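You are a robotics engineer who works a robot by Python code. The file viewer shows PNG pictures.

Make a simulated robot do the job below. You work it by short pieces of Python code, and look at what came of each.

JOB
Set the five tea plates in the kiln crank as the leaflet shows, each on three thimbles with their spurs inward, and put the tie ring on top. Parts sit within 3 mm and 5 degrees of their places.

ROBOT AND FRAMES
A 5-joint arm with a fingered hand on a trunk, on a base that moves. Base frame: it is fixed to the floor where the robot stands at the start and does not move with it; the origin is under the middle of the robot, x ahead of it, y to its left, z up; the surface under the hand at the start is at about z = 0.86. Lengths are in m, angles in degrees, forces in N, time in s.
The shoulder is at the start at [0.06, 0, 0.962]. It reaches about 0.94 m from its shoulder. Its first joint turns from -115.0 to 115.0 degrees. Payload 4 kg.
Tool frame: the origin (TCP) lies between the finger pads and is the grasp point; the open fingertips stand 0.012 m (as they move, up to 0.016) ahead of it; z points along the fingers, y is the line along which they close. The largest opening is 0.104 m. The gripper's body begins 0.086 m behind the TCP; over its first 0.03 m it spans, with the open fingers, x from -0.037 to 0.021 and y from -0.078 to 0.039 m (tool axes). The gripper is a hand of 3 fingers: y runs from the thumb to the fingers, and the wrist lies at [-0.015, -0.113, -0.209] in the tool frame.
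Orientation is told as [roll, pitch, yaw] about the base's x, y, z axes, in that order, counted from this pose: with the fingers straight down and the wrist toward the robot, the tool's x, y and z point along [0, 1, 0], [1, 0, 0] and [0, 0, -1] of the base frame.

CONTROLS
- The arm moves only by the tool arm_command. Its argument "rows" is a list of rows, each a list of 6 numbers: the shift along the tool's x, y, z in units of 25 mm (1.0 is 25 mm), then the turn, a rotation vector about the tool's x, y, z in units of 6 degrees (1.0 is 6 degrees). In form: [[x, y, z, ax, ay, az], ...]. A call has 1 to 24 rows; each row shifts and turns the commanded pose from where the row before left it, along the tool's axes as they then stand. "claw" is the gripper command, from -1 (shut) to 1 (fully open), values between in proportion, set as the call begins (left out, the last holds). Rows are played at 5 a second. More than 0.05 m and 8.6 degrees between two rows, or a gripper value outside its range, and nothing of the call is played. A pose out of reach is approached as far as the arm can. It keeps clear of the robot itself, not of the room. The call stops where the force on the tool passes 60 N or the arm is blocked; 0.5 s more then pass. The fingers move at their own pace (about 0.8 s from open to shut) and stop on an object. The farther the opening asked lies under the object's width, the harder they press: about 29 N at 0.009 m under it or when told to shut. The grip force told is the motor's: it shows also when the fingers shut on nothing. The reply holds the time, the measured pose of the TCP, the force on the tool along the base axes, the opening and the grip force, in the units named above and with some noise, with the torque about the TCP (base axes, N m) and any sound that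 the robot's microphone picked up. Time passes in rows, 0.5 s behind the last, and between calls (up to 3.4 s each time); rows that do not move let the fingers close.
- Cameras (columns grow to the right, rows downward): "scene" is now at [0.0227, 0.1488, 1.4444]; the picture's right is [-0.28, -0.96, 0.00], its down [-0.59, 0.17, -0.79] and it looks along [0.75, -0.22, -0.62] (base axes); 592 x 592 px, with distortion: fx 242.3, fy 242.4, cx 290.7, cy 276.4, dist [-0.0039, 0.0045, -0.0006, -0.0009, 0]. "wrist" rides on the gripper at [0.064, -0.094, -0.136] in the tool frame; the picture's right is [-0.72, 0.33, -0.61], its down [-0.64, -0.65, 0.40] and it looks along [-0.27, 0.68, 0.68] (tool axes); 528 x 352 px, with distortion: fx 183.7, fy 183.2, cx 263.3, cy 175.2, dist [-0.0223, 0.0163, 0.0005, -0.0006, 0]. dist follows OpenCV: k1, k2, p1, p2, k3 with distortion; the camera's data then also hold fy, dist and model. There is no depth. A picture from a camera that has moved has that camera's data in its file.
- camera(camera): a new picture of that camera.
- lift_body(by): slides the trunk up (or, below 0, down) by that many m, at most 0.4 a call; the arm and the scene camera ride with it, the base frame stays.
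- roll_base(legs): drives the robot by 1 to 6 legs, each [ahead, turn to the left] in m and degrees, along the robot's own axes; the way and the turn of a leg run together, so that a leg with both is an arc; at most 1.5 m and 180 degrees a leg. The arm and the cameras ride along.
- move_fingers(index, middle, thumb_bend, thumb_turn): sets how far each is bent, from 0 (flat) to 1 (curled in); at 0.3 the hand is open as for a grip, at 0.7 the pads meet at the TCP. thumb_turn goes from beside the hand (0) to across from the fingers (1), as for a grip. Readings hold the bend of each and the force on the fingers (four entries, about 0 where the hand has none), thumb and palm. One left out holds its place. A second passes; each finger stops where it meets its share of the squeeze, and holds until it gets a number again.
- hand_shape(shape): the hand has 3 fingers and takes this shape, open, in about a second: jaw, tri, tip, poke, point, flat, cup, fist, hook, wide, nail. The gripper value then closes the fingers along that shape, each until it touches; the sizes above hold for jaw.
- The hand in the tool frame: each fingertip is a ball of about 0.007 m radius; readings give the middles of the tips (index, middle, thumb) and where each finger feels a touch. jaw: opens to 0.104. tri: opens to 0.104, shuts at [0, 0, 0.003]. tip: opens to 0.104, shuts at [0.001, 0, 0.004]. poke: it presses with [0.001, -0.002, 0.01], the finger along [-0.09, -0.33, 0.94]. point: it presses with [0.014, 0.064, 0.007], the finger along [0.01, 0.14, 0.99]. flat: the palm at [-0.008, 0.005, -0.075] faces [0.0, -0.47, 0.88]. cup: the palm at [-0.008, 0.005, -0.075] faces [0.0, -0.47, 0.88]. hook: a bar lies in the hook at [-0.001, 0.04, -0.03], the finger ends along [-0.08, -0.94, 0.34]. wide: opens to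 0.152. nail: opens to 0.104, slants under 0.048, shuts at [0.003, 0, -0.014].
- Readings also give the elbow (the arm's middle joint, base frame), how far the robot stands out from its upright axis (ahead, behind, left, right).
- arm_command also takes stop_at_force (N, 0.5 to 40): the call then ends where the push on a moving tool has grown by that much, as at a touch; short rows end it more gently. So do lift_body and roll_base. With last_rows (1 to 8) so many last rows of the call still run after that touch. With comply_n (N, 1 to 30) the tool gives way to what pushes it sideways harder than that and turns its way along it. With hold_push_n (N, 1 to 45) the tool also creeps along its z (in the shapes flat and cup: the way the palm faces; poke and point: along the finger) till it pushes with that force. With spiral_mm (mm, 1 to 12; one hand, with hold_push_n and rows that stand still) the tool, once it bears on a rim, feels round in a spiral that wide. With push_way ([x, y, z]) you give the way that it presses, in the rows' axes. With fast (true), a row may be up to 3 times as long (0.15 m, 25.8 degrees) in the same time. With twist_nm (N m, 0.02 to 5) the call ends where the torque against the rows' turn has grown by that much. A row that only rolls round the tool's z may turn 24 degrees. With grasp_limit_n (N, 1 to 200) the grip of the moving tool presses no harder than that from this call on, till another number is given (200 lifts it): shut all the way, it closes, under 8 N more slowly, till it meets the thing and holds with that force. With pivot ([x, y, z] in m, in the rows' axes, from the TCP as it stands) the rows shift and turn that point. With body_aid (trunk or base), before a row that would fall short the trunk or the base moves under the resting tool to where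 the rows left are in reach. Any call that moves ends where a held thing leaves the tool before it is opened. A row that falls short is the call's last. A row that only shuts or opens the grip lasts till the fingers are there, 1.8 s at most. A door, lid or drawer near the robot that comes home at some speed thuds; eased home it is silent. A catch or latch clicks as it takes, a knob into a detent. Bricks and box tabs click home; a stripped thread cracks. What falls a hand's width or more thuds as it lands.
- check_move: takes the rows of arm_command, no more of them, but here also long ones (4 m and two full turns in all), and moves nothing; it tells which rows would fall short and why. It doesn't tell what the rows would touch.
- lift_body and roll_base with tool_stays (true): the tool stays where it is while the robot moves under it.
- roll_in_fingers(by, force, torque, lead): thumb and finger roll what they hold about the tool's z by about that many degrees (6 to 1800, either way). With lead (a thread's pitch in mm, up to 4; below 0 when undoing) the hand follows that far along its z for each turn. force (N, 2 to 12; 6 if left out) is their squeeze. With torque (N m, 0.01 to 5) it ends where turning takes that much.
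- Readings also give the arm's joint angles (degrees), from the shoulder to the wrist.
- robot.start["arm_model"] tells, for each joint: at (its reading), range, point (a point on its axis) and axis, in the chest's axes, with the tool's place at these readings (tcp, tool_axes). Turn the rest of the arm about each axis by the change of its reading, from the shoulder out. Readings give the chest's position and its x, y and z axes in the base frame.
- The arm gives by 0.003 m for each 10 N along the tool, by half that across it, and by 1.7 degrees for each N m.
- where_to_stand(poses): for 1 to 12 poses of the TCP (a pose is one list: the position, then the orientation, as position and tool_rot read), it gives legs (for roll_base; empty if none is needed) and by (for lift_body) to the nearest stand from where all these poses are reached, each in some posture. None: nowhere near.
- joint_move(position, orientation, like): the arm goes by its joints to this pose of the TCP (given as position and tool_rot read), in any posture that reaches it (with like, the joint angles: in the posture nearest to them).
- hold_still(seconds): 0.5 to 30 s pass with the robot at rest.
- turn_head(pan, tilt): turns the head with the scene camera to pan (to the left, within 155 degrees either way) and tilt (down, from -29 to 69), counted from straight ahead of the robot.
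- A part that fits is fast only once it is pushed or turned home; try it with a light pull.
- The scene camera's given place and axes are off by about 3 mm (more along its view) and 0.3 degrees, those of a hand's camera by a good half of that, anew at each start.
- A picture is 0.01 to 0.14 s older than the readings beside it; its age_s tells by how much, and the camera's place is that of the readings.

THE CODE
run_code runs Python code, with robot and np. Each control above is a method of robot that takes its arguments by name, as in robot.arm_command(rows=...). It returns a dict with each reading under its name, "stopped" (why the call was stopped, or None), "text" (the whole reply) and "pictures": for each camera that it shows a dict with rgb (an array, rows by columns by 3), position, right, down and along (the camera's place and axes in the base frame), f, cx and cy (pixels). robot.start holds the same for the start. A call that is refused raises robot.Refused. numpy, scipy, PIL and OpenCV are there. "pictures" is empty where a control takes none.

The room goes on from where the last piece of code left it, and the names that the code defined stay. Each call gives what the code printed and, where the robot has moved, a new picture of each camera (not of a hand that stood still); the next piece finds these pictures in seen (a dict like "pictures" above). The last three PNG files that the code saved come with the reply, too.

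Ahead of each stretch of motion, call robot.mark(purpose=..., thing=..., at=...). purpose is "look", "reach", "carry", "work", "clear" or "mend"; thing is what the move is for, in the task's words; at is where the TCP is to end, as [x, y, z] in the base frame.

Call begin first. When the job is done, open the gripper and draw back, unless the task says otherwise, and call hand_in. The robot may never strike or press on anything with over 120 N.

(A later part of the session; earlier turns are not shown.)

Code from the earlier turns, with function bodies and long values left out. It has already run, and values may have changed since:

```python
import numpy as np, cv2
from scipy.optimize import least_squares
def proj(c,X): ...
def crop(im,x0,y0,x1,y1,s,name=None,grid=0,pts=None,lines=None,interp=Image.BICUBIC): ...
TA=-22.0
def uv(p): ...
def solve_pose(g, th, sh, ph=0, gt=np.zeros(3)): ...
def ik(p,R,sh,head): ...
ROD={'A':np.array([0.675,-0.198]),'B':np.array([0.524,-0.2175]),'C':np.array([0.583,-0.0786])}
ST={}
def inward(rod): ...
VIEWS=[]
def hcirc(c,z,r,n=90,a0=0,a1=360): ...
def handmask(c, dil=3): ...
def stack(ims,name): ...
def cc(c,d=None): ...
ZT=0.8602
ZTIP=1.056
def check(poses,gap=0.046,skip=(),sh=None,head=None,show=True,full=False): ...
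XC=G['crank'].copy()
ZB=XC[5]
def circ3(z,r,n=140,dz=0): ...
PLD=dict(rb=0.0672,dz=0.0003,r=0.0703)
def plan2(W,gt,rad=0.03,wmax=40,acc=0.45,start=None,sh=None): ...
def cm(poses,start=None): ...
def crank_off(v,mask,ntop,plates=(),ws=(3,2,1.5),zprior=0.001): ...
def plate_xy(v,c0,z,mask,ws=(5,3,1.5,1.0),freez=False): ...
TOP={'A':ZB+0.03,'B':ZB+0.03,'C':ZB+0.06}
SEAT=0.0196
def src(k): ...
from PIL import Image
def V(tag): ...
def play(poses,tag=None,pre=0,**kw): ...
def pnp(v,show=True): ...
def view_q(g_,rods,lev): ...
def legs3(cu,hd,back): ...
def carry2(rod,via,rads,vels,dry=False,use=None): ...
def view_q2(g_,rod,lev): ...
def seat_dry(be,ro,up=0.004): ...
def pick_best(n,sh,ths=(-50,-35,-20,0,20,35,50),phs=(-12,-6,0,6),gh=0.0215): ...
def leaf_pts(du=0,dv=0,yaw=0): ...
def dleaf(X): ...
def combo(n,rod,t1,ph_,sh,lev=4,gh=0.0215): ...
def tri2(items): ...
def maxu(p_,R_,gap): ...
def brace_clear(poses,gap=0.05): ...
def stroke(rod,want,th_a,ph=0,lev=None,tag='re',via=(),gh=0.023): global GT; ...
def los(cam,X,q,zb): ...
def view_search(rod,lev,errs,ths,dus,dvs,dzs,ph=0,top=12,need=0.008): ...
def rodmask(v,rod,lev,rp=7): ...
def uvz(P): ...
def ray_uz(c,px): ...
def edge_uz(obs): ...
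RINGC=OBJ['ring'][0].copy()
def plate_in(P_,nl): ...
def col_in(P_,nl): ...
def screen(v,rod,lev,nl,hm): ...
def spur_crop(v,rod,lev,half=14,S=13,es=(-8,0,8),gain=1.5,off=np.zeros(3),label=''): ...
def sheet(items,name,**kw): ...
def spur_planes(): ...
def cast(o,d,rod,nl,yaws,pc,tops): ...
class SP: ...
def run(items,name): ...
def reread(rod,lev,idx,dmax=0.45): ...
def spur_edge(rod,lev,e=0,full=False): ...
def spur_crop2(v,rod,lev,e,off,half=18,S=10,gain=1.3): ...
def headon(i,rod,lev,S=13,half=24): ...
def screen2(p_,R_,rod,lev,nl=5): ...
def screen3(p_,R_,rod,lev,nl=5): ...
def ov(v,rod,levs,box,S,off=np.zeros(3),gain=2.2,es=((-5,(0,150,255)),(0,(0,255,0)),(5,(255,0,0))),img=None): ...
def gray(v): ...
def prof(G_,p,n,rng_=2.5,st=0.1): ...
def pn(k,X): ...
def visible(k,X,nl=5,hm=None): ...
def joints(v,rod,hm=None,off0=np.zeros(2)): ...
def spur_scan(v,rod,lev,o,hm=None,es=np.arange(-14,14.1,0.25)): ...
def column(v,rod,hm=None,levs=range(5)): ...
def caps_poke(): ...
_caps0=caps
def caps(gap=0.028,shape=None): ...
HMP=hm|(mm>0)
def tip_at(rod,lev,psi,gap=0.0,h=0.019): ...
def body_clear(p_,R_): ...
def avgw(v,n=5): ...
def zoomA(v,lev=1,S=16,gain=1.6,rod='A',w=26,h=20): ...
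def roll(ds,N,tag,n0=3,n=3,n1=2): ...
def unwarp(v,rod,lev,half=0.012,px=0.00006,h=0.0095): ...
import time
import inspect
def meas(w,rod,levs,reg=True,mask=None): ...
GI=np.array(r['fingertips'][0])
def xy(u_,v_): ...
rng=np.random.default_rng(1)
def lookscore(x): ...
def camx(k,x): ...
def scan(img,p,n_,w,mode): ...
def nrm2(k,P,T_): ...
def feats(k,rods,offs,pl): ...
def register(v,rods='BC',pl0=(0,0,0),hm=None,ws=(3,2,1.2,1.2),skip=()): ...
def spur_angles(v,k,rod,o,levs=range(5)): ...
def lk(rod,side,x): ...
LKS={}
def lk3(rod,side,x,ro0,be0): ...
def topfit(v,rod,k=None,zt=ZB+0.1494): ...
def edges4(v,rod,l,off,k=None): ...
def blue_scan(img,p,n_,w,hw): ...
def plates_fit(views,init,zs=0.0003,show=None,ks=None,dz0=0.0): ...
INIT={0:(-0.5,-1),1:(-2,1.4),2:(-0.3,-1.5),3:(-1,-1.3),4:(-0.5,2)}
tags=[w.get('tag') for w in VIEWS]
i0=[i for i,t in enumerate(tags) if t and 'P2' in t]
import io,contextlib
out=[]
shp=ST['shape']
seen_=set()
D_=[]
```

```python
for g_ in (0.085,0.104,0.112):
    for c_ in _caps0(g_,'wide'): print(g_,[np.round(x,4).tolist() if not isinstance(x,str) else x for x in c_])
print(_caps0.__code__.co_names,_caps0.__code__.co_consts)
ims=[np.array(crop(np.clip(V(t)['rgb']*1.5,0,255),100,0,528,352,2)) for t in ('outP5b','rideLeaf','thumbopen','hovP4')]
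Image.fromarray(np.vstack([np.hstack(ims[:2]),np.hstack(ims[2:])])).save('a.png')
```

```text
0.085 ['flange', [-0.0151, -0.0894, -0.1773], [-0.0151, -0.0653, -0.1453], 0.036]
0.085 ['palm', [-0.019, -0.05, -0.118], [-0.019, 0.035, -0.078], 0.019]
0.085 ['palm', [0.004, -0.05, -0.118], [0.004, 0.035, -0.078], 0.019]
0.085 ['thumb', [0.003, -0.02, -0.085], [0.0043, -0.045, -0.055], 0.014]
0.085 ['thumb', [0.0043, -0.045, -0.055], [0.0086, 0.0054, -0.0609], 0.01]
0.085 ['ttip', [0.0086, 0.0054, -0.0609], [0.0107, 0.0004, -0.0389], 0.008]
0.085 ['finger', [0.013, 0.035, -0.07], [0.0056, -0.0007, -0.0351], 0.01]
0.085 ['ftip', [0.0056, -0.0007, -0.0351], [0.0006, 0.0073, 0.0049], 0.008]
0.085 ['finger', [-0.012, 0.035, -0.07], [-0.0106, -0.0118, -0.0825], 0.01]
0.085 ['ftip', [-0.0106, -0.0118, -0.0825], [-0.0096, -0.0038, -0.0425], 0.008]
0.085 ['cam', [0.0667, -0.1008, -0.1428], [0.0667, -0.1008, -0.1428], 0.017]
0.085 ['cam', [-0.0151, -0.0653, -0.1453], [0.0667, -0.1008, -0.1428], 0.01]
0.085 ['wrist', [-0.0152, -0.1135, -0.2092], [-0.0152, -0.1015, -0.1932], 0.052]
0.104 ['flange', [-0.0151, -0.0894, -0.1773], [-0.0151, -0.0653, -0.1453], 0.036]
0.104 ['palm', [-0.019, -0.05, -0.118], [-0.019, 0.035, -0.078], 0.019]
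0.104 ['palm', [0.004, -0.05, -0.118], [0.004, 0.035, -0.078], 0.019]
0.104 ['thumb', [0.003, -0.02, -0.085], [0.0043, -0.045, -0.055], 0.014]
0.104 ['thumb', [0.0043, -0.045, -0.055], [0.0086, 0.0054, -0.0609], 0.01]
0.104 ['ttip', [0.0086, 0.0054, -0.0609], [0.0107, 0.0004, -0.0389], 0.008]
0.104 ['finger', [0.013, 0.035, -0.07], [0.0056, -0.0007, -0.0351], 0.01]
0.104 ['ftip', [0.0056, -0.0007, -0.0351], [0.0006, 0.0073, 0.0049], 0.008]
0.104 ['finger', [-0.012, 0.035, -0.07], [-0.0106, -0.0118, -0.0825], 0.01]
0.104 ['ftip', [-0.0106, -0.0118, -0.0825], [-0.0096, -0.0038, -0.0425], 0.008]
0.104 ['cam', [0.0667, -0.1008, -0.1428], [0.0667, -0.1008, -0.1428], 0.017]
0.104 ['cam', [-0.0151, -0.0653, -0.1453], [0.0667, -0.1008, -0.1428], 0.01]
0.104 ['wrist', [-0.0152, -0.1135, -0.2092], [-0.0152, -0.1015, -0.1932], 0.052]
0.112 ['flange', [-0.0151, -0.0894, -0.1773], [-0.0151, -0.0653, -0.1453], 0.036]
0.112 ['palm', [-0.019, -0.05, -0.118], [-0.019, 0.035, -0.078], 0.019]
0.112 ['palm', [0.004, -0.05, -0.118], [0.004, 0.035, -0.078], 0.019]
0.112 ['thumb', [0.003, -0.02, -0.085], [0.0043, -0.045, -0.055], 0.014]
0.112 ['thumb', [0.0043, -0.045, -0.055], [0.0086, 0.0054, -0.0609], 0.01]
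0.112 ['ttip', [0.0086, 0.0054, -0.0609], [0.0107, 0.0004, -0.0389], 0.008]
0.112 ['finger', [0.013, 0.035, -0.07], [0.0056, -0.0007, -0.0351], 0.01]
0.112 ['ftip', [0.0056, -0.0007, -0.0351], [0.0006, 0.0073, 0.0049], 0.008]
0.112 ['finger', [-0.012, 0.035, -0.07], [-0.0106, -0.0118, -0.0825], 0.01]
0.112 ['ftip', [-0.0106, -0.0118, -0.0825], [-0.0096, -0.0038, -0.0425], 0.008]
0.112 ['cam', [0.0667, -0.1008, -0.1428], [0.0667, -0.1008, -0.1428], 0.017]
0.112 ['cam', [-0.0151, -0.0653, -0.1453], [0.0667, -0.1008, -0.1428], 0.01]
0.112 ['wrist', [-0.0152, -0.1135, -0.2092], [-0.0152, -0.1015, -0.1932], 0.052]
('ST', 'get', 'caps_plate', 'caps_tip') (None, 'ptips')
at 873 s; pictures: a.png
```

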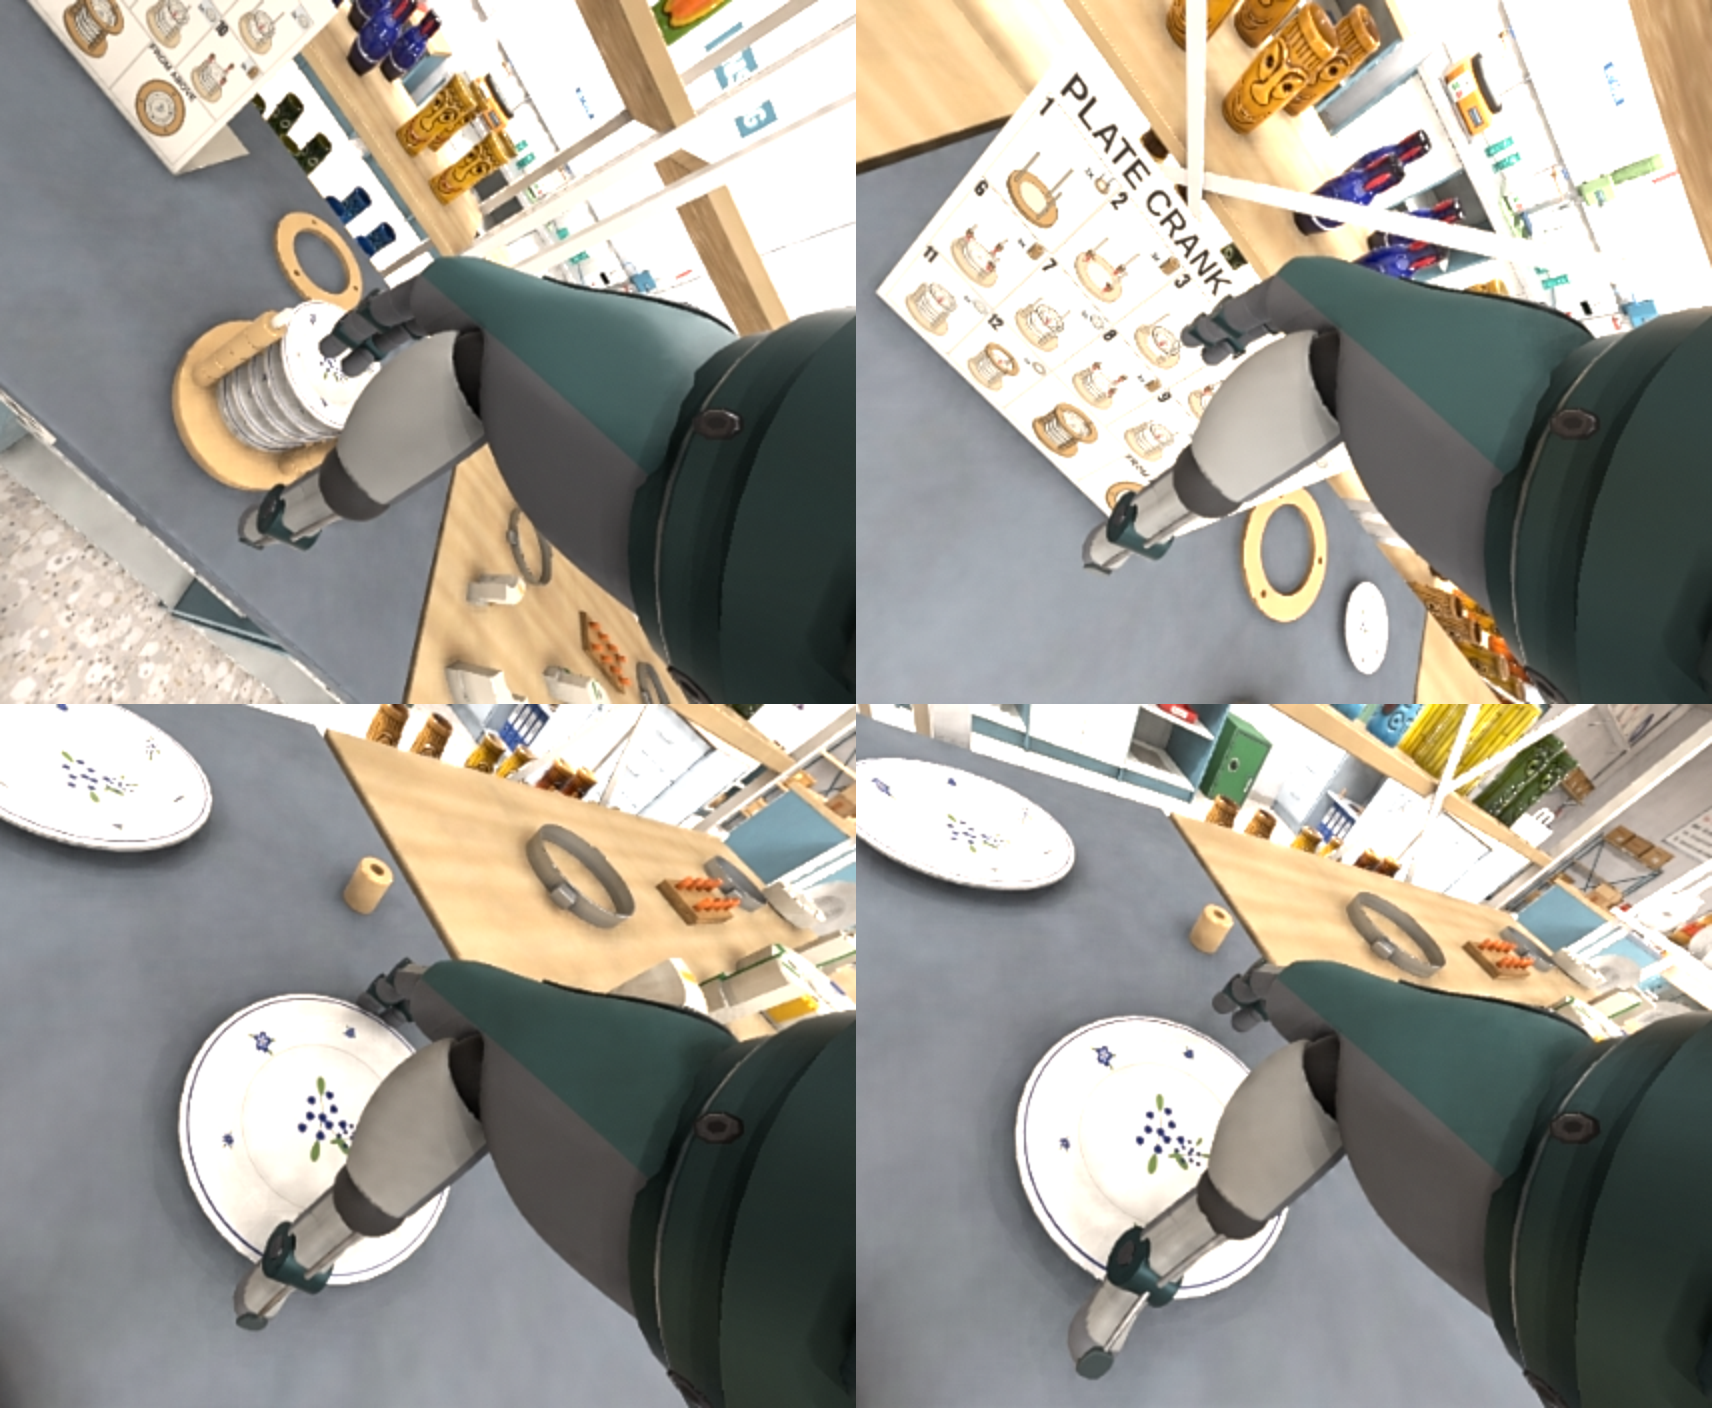

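```python
def lk4(x):
    s_,i_=lk('C',1,x)
    if not i_: return -1,None
    return s_+0.15*min(i_[0][4,1],2)-0.001*abs(x[4]+60),i_
bx=LKS['Cs'][3][1].copy(); bs,bi=lk4(bx); t0=time.time()
while time.time()-t0<25:
    x=bx+rng.normal(size=5)*[0.002,0.004,0.01,4,6]*rng.choice([0.4,1,2]); s_,i_=lk4(x)
    if s_>bs and x[4]>-82: bx,bs,bi=x,s_,i_
print(bx.round(3),bs,bi[0].T.round(2),bi[1],'tcp',uvz(bi[2]),'cam',uvz(bi[5]),np.round(bi[4])); LKS['C']=(bx,bi); tipC=bi[2]+bi[3]@GI
W=[[*xy(0.63,-0.085),1.075,8,-42,0.2],[*xy(0.66,0.04),1.115,10,-60,0.25],[*(tipC+[0,0,0.12]),bx[3],bx[4],0.25],[*tipC,bx[3],bx[4],0.15]]
P=plan2(W,GI,rad=0.05); check(P); print([float(body_clear(*p)[0]) for p in P]); cm(P)
```

```text
[  0.027   0.007   1.125   9.233 -81.898] 1.0146802996478665 [[0.49 0.62 0.8  1.09 1.81]
 [0.53 0.67 0.89 1.26 1.99]] 25.1 tcp [0.6818 0.1708 0.9716] cam [0.5958 0.1485 1.1252] [-49.  47.   0.  95.   0.  28. -82.]
18 rows; joint margins [63. 44. 39. 74. 90.] | clear: pl 25(thumb@17) rodA 46(itip@9) sB 51(thumb@0) rodB 53(cam@0) rodC 63(cam@17)
[42.0, 41.3, 44.0, 53.9, 62.6, 65.3, 54.6, 49.3, 49.3, 55.6, 65.1, 72.7, 73.2, 65.0, 49.5, 32.5, 27.6, 25.1]
every row is in reach
fingertips at the last pose, as now bent (base frame): [[0.693, -0.1, 0.97], [0.701, -0.074, 1.014], [0.687, -0.075, 1.007]]
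at 873 s; pictures: scene, wrist
```

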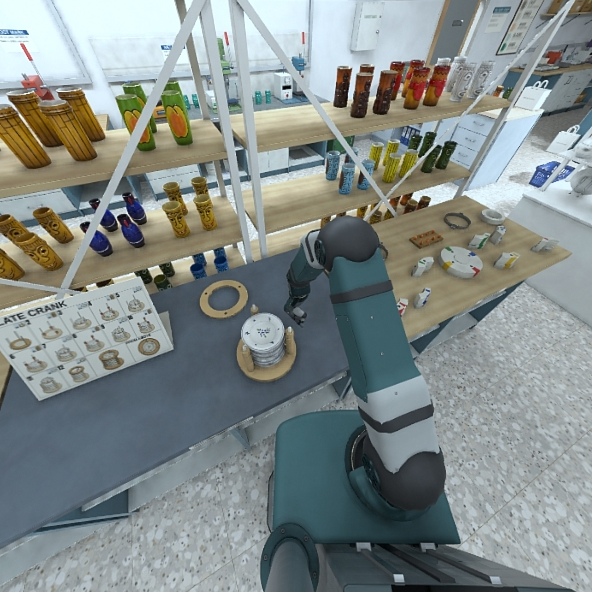

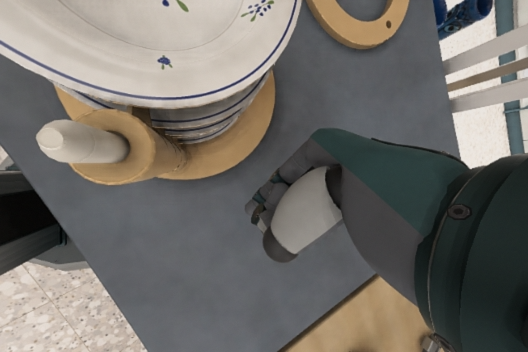

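```python
C_=[]; t0=time.time()
while time.time()-t0<15:
    x=np.array([rng.uniform(0.026,0.032),rng.uniform(-0.006,-0.002),rng.uniform(1.11,1.14),rng.uniform(0,18),rng.uniform(-85,-60)]); s_,i_=lk4(x)
    if s_>0 and i_[1]>28: C_.append((s_,x,i_))
C_.sort(key=lambda c:-c[0]); bs,bx,bi=C_[0]
print(bx.round(3),bs,bi[0].T.round(2),bi[1],'tcp',uvz(bi[2]),'cam',uvz(bi[5]),np.round(bi[4])); LKS['C']=(bx,bi); tipC=bi[2]+bi[3]@GI
W=[[*xy(0.63,-0.085),1.07,8,-42,0.2],[*xy(0.655,0.04),1.108,10,-60,0.25],[*(tipC+[0,0,0.11]),bx[3],bx[4],0.25],[*tipC,bx[3],bx[4],0.15]]
P=plan2(W,GI,rad=0.05); check(P); print([float(body_clear(*p)[0]) for p in P]); cm(P)
if min(body_clear(*p)[0] for p in P)>24:
    robot.mark(purpose='look',thing='spurs of the left thimble column, on the way to the tie ring',at=[float(x) for x in P[-1][0]])
    r=play(P,'inspC'); v=avgw(ST['c'],8); v['rgb']=v['avg']
    stack([np.array(crop(np.clip(v['avg']*1.4,0,255).astype(np.uint8),0,0,300,300,5))],'a.png')
```

```text
[  0.026  -0.002   1.122   7.545 -84.927] 1.053278693604613 [[0.54 0.68 0.88 1.21 2.02]
 [0.35 0.45 0.59 0.84 1.89]] 29.8 tcp [0.6706 0.1828 0.9663] cam [0.5903 0.1565 1.1223] [-51.  48.   0.  95.   0.  29. -85.]
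18 rows; joint margins [61. 44. 39. 75. 87.] | clear: pl 30(thumb@17) rodA 42(itip@9) sB 51(thumb@0) rodB 53(cam@0) sA 59(itip@9)
[41.9, 41.3, 44.2, 53.1, 58.5, 59.5, 49.5, 43.0, 43.8, 53.2, 63.7, 60.9, 64.6, 64.9, 51.0, 37.0, 32.9, 29.8]
every row is in reach
fingertips at the last pose, as now bent (base frame): [[0.687, -0.085, 0.965], [0.694, -0.058, 1.009], [0.68, -0.061, 1.002]]
t 876.7 F [1.1, -0.3, -0.1] gap 0.0 0.1  {'stops so far': 1}
  err mm [ 0.7 -0.2  1.9] deg [ 0.02 -0.1  -0.04]
at 877 s; pictures: scene, wrist, a.png
```

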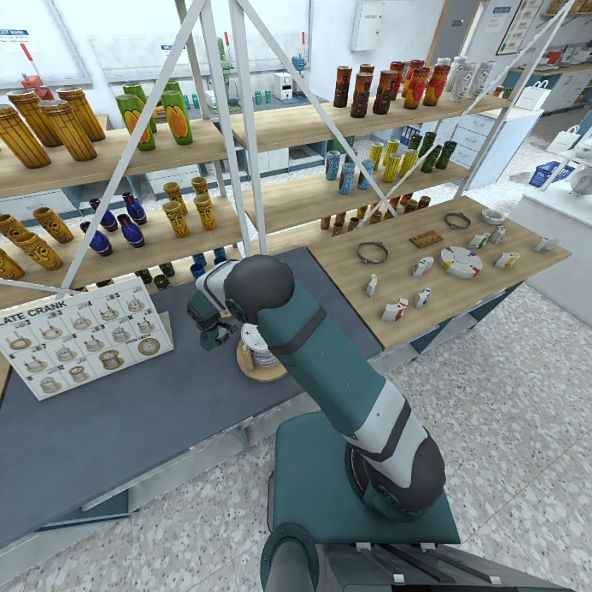

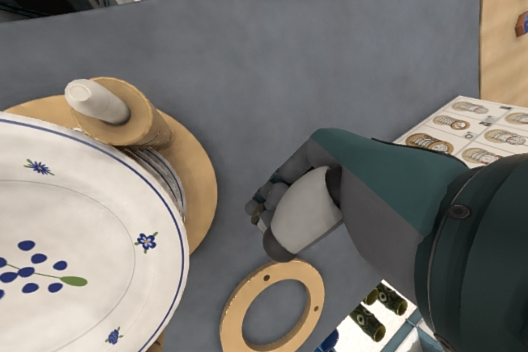

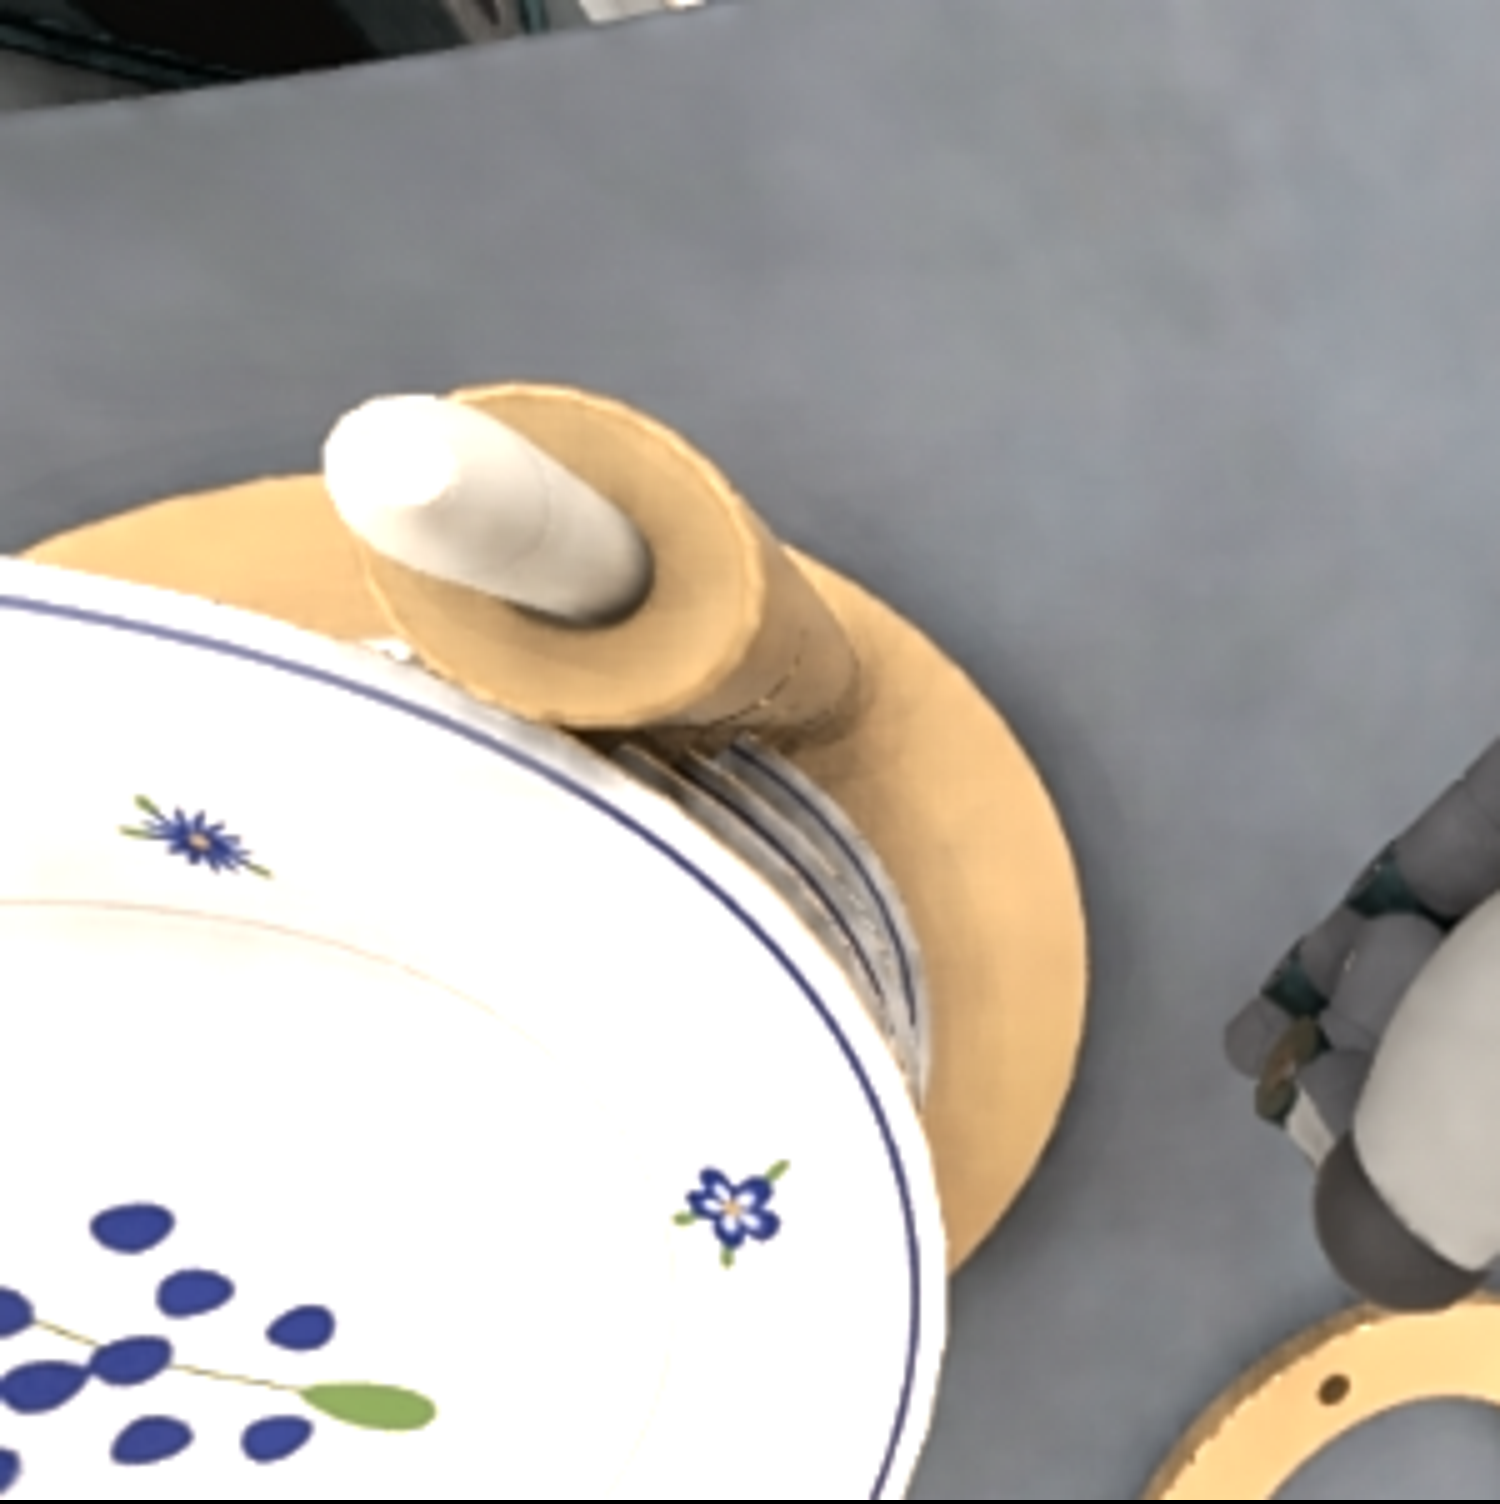

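```python
v=V('inspC'); v['hm']=HMP; v['use']=['ring']; v['mask']=HMP.copy(); pnp(v)
d,pc=crank_off(v,HMP,TOP,[ZB+0.03*l+SEAT+e for l in range(5) for e in (0,-0.005)],zprior=0.001)
for l in range(5):
    o=SP(v,'C',l,5).solve(); print('C',l,o[0][0].round(1),'+-',o[1][0].round(1),'off mm',(o[0][1:4]*1000).round(1),'res',round(o[2],1))
x,pts=topfit(v,'C')
for l in range(5): edges4(v,'C',l,x[:2])
Image.fromarray(ov(v,'C',range(5),(100,128,180,172),16,off=np.r_[x[:2],0],gain=2.2)).save('a.png')
for vs in (['inspC'],['inspC','offA2'],['inspC','inspB','offA2','inspBC']):
    print(vs); Y=plates_fit([V(t) for t in vs],INIT)
```

```text
pnp [-0.6 -0.1 -1.  -0.   0.9  0.8] [(149, 0.18)]
crank off mm [ 0.06  0.01 -1.36] {'A': 0, 'B': 0, 'C': 48, 'base': 27, 'disc': 0} med 0.04
C 0 12.2 +- 1.1 off mm [-0.6 -0.1 -0.2] res 2.7
C 1 -1.4 +- 4.0 off mm [-0.4 -0.1 -0.6] res 3.0
C 2 0.4 +- 1.3 off mm [-0.4  0.  -0.2] res 3.3
C 3 1.0 +- 2.2 off mm [-0.3  0.1 -0.6] res 3.6
C 4 -0.8 +- 0.6 off mm [-0.2  0.2 -1.9] res 3.6
C top off uv [0.94 0.04] r 12.72 17 0.17
C 0 [('L', 13, -11.25, 5), ('ridge', 6, -6.5, 11)]
C 1 [('L', 13, -2.75, 7), ('ridge', 6, -7.75, 22)]
C 2 [('L', 14, 0.75, 7), ('ridge', 6, -10.5, 19)]
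C 3 [('L', 15, 7.0, 5), ('ridge', 6, 2.5, 32), ('R', 2, 4.5, 47)]
C 4 [('L', 16, -11.25, 11), ('ridge', 7, 9.5, 11), ('R', 6, 3.25, 12)]
['inspC']
plate 5 off uv [-0.6  1.8] dz -0.0 n [106] res 0.0 sd [0.17 0.13 0.3 ]
plate 4 off uv [-1.  -1.3] dz 0.0 n [0] res 0.0 sd [33.33 33.33  0.3 ]
plate 3 off uv [-0.3 -1.5] dz 0.0 n [0] res 0.0 sd [33.33 33.33  0.3 ]
plate 2 off uv [-1.7  1.5] dz 0.0 n [15] res 0.01 sd [2.25 1.3  0.3 ]
plate 1 off uv [-0.5 -1. ] dz 0.0 n [0] res 0.0 sd [33.33 33.33  0.3 ]
['inspC', 'offA2']
plate 5 off uv [-0.8  1.8] dz 0.2 n [105, 122] res 0.05 sd [0.13 0.1  0.15]
plate 4 off uv [-1.3 -1.4] dz -0.0 n [0, 14] res 0.02 sd [2.14 1.38 0.3 ]
plate 3 off uv [-0.  -1.8] dz 0.0 n [0, 11] res 0.09 sd [2.89 1.68 0.3 ]
plate 2 off uv [-2.7  1.6] dz 0.0 n [15, 3] res 0.07 sd [1.89 1.13 0.3 ]
plate 1 off uv [-0.5 -1. ] dz 0.0 n [0, 0] res 0.0 sd [33.33 33.33  0.3 ]
['inspC', 'inspB', 'offA2', 'inspBC']
plate 5 off uv [-0.6  1.9] dz 0.4 n [106, 80, 120, 167] res 0.14 sd [0.08 0.07 0.12]
plate 4 off uv [-0.5 -1. ] dz 0.2 n [0, 51, 15, 83] res 0.11 sd [0.19 0.1  0.53]
plate 3 off uv [ 0.3 -1.3] dz 0.1 n [0, 19, 10, 25] res 0.1 sd [0.15 0.12 0.51]
plate 2 off uv [-2.6  1.6] dz 0.0 n [16, 0, 3, 12] res 0.1 sd [0.38 0.16 0.31]
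plate 1 off uv [-0.5 -1. ] dz 0.0 n [0, 0, 0, 0] res 0.0 sd [33.33 33.33  0.3 ]
at 877 s; pictures: a.png
```

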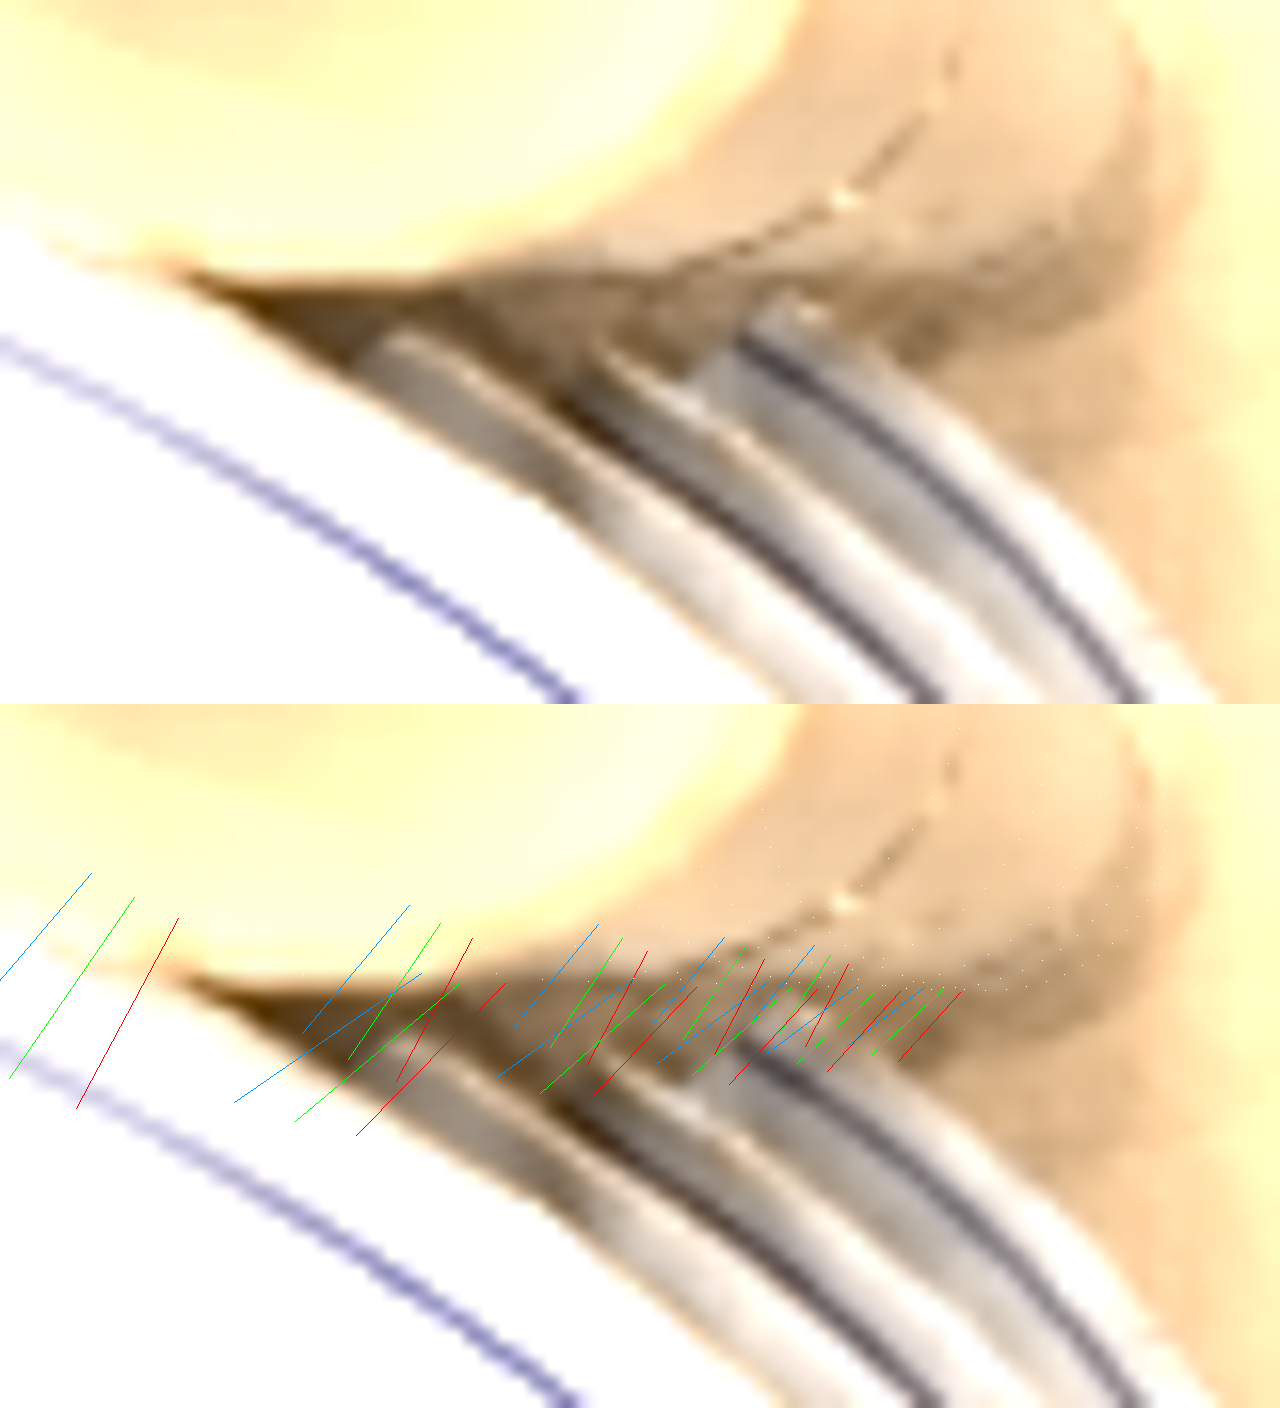

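```python
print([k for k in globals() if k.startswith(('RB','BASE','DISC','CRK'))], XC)
def occl(k,P,Y,l,ring=False,t0=0.002):
    """points hidden by plates above level l, columns or rods"""
    cam=np.array(k['position']); dd=cam-P; dd/=np.linalg.norm(dd,axis=1)[:,None]; p=proj(k,P)
    ok=(p[:,0]>4)&(p[:,0]<523)&(p[:,1]>4)&(p[:,1]<347)&(dd@np.array(k['along'])<-0.4)
    for l2 in range(l+1,5):
        for dz in (0,-0.002):
            Q=P+dd*((Y[l2][2]+dz-P[:,2])/dd[:,2])[:,None]; ok&=np.linalg.norm(Q[:,:2]-Y[l2][:2],axis=1)>0.0703+0.001
    tt=np.arange(t0,0.25,0.001); P_=P[:,None]+tt[None,:,None]*dd[:,None]
    for rod,q in ROD.items():
        rr=np.hypot(P_[...,0]-q[0],P_[...,1]-q[1]); ok&=~((rr<0.0137)&(P_[...,2]<ZB+0.152)|(rr<0.0065)&(P_[...,2]<ZTIP)).any(1)
        if 0<=l<4:
            a=np.radians(inward(rod)); q2=q+0.017*np.array([np.cos(a),np.sin(a)]); ok&=~((np.hypot(P_[...,0]-q2[0],P_[...,1]-q2[1])<0.007)&(P_[...,2]>Y[l][2]+0.015)&(P_[...,2]<ZB+0.14)).any(1)
    return ok,p
def bundle(views,init,show=None,hms=None):
    nv=len(views); k0=[cc(w) for w in views]; x=np.zeros(nv*6+10+3); x[nv*6:nv*6+10]=np.array([xy(*(np.array(init[l])/1000)) for l in range(5)]).ravel()
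    sg=np.r_[np.tile([0.001]*3+[0.25]*3,nv),[0.005]*10,0.0004,0.0015,0.0003]
    def un(x):
        ks=[camx(k,x[6*i:6*i+6]) for i,k in enumerate(k0)]; o=x[nv*6:nv*6+10].reshape(5,2)
        return ks,{l:np.r_[XC[:2]+o[l],ZB+0.03*l+SEAT+x[-3],0,0] for l in range(5)},0.1085+x[-2],0.0049+x[-1]
    def geo(k,Y,rb,rr):
        G=[(l,)+tuple(circ3(Y[l],PLD['rb'],n=300)) for l in range(5)]; cam=np.array(k['position'])
        a=np.radians(np.arange(0,360,3.)); P=np.c_[XC[0]+rb*np.cos(a),XC[1]+rb*np.sin(a),np.full(len(a),ZB-0.0007)]; G.append(('base',P,np.c_[-np.sin(a),np.cos(a),0*a]))
        for rod,c0 in ROD.items():
            a0=np.arctan2(*(cam[:2]-c0)[::-1]); D=np.linalg.norm(cam[:2]-c0); z=np.linspace(ZB+0.154,ZTIP-0.008,6)
            G.append((rod,np.vstack([np.c_[np.tile(c0+rr*np.array([np.cos(a0+s*np.arccos(rr/D)),np.sin(a0+s*np.arccos(rr/D))]),(6,1)),z] for s in (-1,1)]),np.array([[0,0,1.]])))
        return G
    for w_ in (2.0,1.5,1.0):
        ks,Y,rb,rr=un(x); OB=[]
        for w,k in zip(views,ks):
            img=w['rgb'].astype(float); m=w.get('hm',HMP); ob=[]; cam=np.array(k['position'])
            for nm,P,T_ in geo(k,Y,rb,rr):
                p,n_=nrm2(k,P,T_)
                if nm=='base':
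                    ok,_=occl(k,P,Y,-1); rad=P[:,:2]-XC[:2]; ok&=((cam[:2]-P[:,:2])*rad).sum(1)/0.1085<0.0; e,s_=scan(img,p,n_,w_,'edge'); ok&=s_>25
                elif nm in ROD:
                    dd=cam-P; dd/=np.linalg.norm(dd,axis=1)[:,None]; ok=(p[:,0]>4)&(p[:,0]<523)&(p[:,1]>4)&(p[:,1]<347)&(dd@np.array(k['along'])<-0.4); e,s_=scan(img,p,n_,w_,'edge'); ok&=s_>20
                else:
                    ok,_=occl(k,P,Y,nm); hw=float(np.clip(0.0012*184/np.median(np.linalg.norm(P-cam,axis=1))*0.9,1.2,3)); e,ok2=blue_scan(img,p,n_,w_,round(hw,1)); ok&=ok2
                ok[ok]&=~m[p[ok,1].astype(int),p[ok,0].astype(int)]; ob.append((e,n_,ok))
            OB.append(ob)
        def f_(x):
            ks,Y,rb,rr=un(x)
            return np.r_[np.concatenate([((proj(k,P)-e)*n_).sum(1)[ok]*min(1,np.sqrt(12/max(ok.sum(),1))) for k,ob in zip(ks,OB) for (nm,P,T_),(e,n_,ok) in zip(geo(k,Y,rb,rr),ob)]),x/sg*0.5]
        s=least_squares(f_,x,x_scale=sg,loss='soft_l1',f_scale=0.35*w_); x=s.x
    ks,Y,rb,rr=un(x); sd=np.sqrt(np.diag(np.linalg.inv(s.jac.T@s.jac)))*0.5
    for i,(w,k,ob) in enumerate(zip(views,ks,OB)):
        print(w['tag'],(x[6*i:6*i+3]*1000).round(1),x[6*i+3:6*i+6].round(2),[(nm,int(ok.sum()),float(np.median(((proj(k,P)-e)*n_).sum(1)[ok]).round(2))) for (nm,P,T_),(e,n_,ok) in zip(geo(k,Y,rb,rr),ob) if ok.any()])
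    for l in range(5): o=uv(Y[l][:2]-XC[:2])*1000; print('plate',l+1,o.round(2),'|',np.hypot(*o).round(2),'| sd',(sd[nv*6+2*l:nv*6+2*l+2]*1000).round(2))
    print('dz',(x[-3]*1000).round(2),'rb',rb.round(4),'rr',rr.round(4))
    if show: stack([np.array(crop(np.clip(views[i]['rgb']*1.4,0,255),0,0,300,352,4,pts=[q for e,n_,ok in OB[i] for q in e[ok]])) for i in show],'a.png')
    return Y,ks
VS=[V(t) for t in ('offA1','nearA2','offA2','inspBC','inspB','inspC')]
Y,ks=bundle(VS,INIT,show=(3,))
```

```text
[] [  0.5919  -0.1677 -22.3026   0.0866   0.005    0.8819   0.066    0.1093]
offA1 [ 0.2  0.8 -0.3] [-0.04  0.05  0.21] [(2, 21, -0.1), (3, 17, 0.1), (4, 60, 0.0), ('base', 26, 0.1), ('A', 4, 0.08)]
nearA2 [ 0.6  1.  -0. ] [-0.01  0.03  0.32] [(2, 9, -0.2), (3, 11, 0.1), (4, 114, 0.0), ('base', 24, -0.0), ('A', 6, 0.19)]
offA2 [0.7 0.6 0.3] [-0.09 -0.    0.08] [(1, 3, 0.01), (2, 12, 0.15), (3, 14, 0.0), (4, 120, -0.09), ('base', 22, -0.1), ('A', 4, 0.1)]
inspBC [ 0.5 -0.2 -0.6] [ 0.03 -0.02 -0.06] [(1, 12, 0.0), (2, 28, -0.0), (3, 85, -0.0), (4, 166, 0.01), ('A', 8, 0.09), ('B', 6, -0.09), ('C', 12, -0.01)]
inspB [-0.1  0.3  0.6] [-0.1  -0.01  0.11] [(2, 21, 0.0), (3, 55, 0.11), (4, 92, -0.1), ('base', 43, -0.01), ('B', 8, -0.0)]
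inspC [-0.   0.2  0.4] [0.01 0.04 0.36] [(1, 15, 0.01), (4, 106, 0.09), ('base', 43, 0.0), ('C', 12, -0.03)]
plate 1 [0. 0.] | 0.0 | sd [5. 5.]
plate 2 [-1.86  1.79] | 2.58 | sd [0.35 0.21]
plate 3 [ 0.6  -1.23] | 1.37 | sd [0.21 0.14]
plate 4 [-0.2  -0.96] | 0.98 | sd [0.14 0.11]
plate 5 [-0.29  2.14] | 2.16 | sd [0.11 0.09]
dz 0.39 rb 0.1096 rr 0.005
at 877 s; pictures: a.png
```

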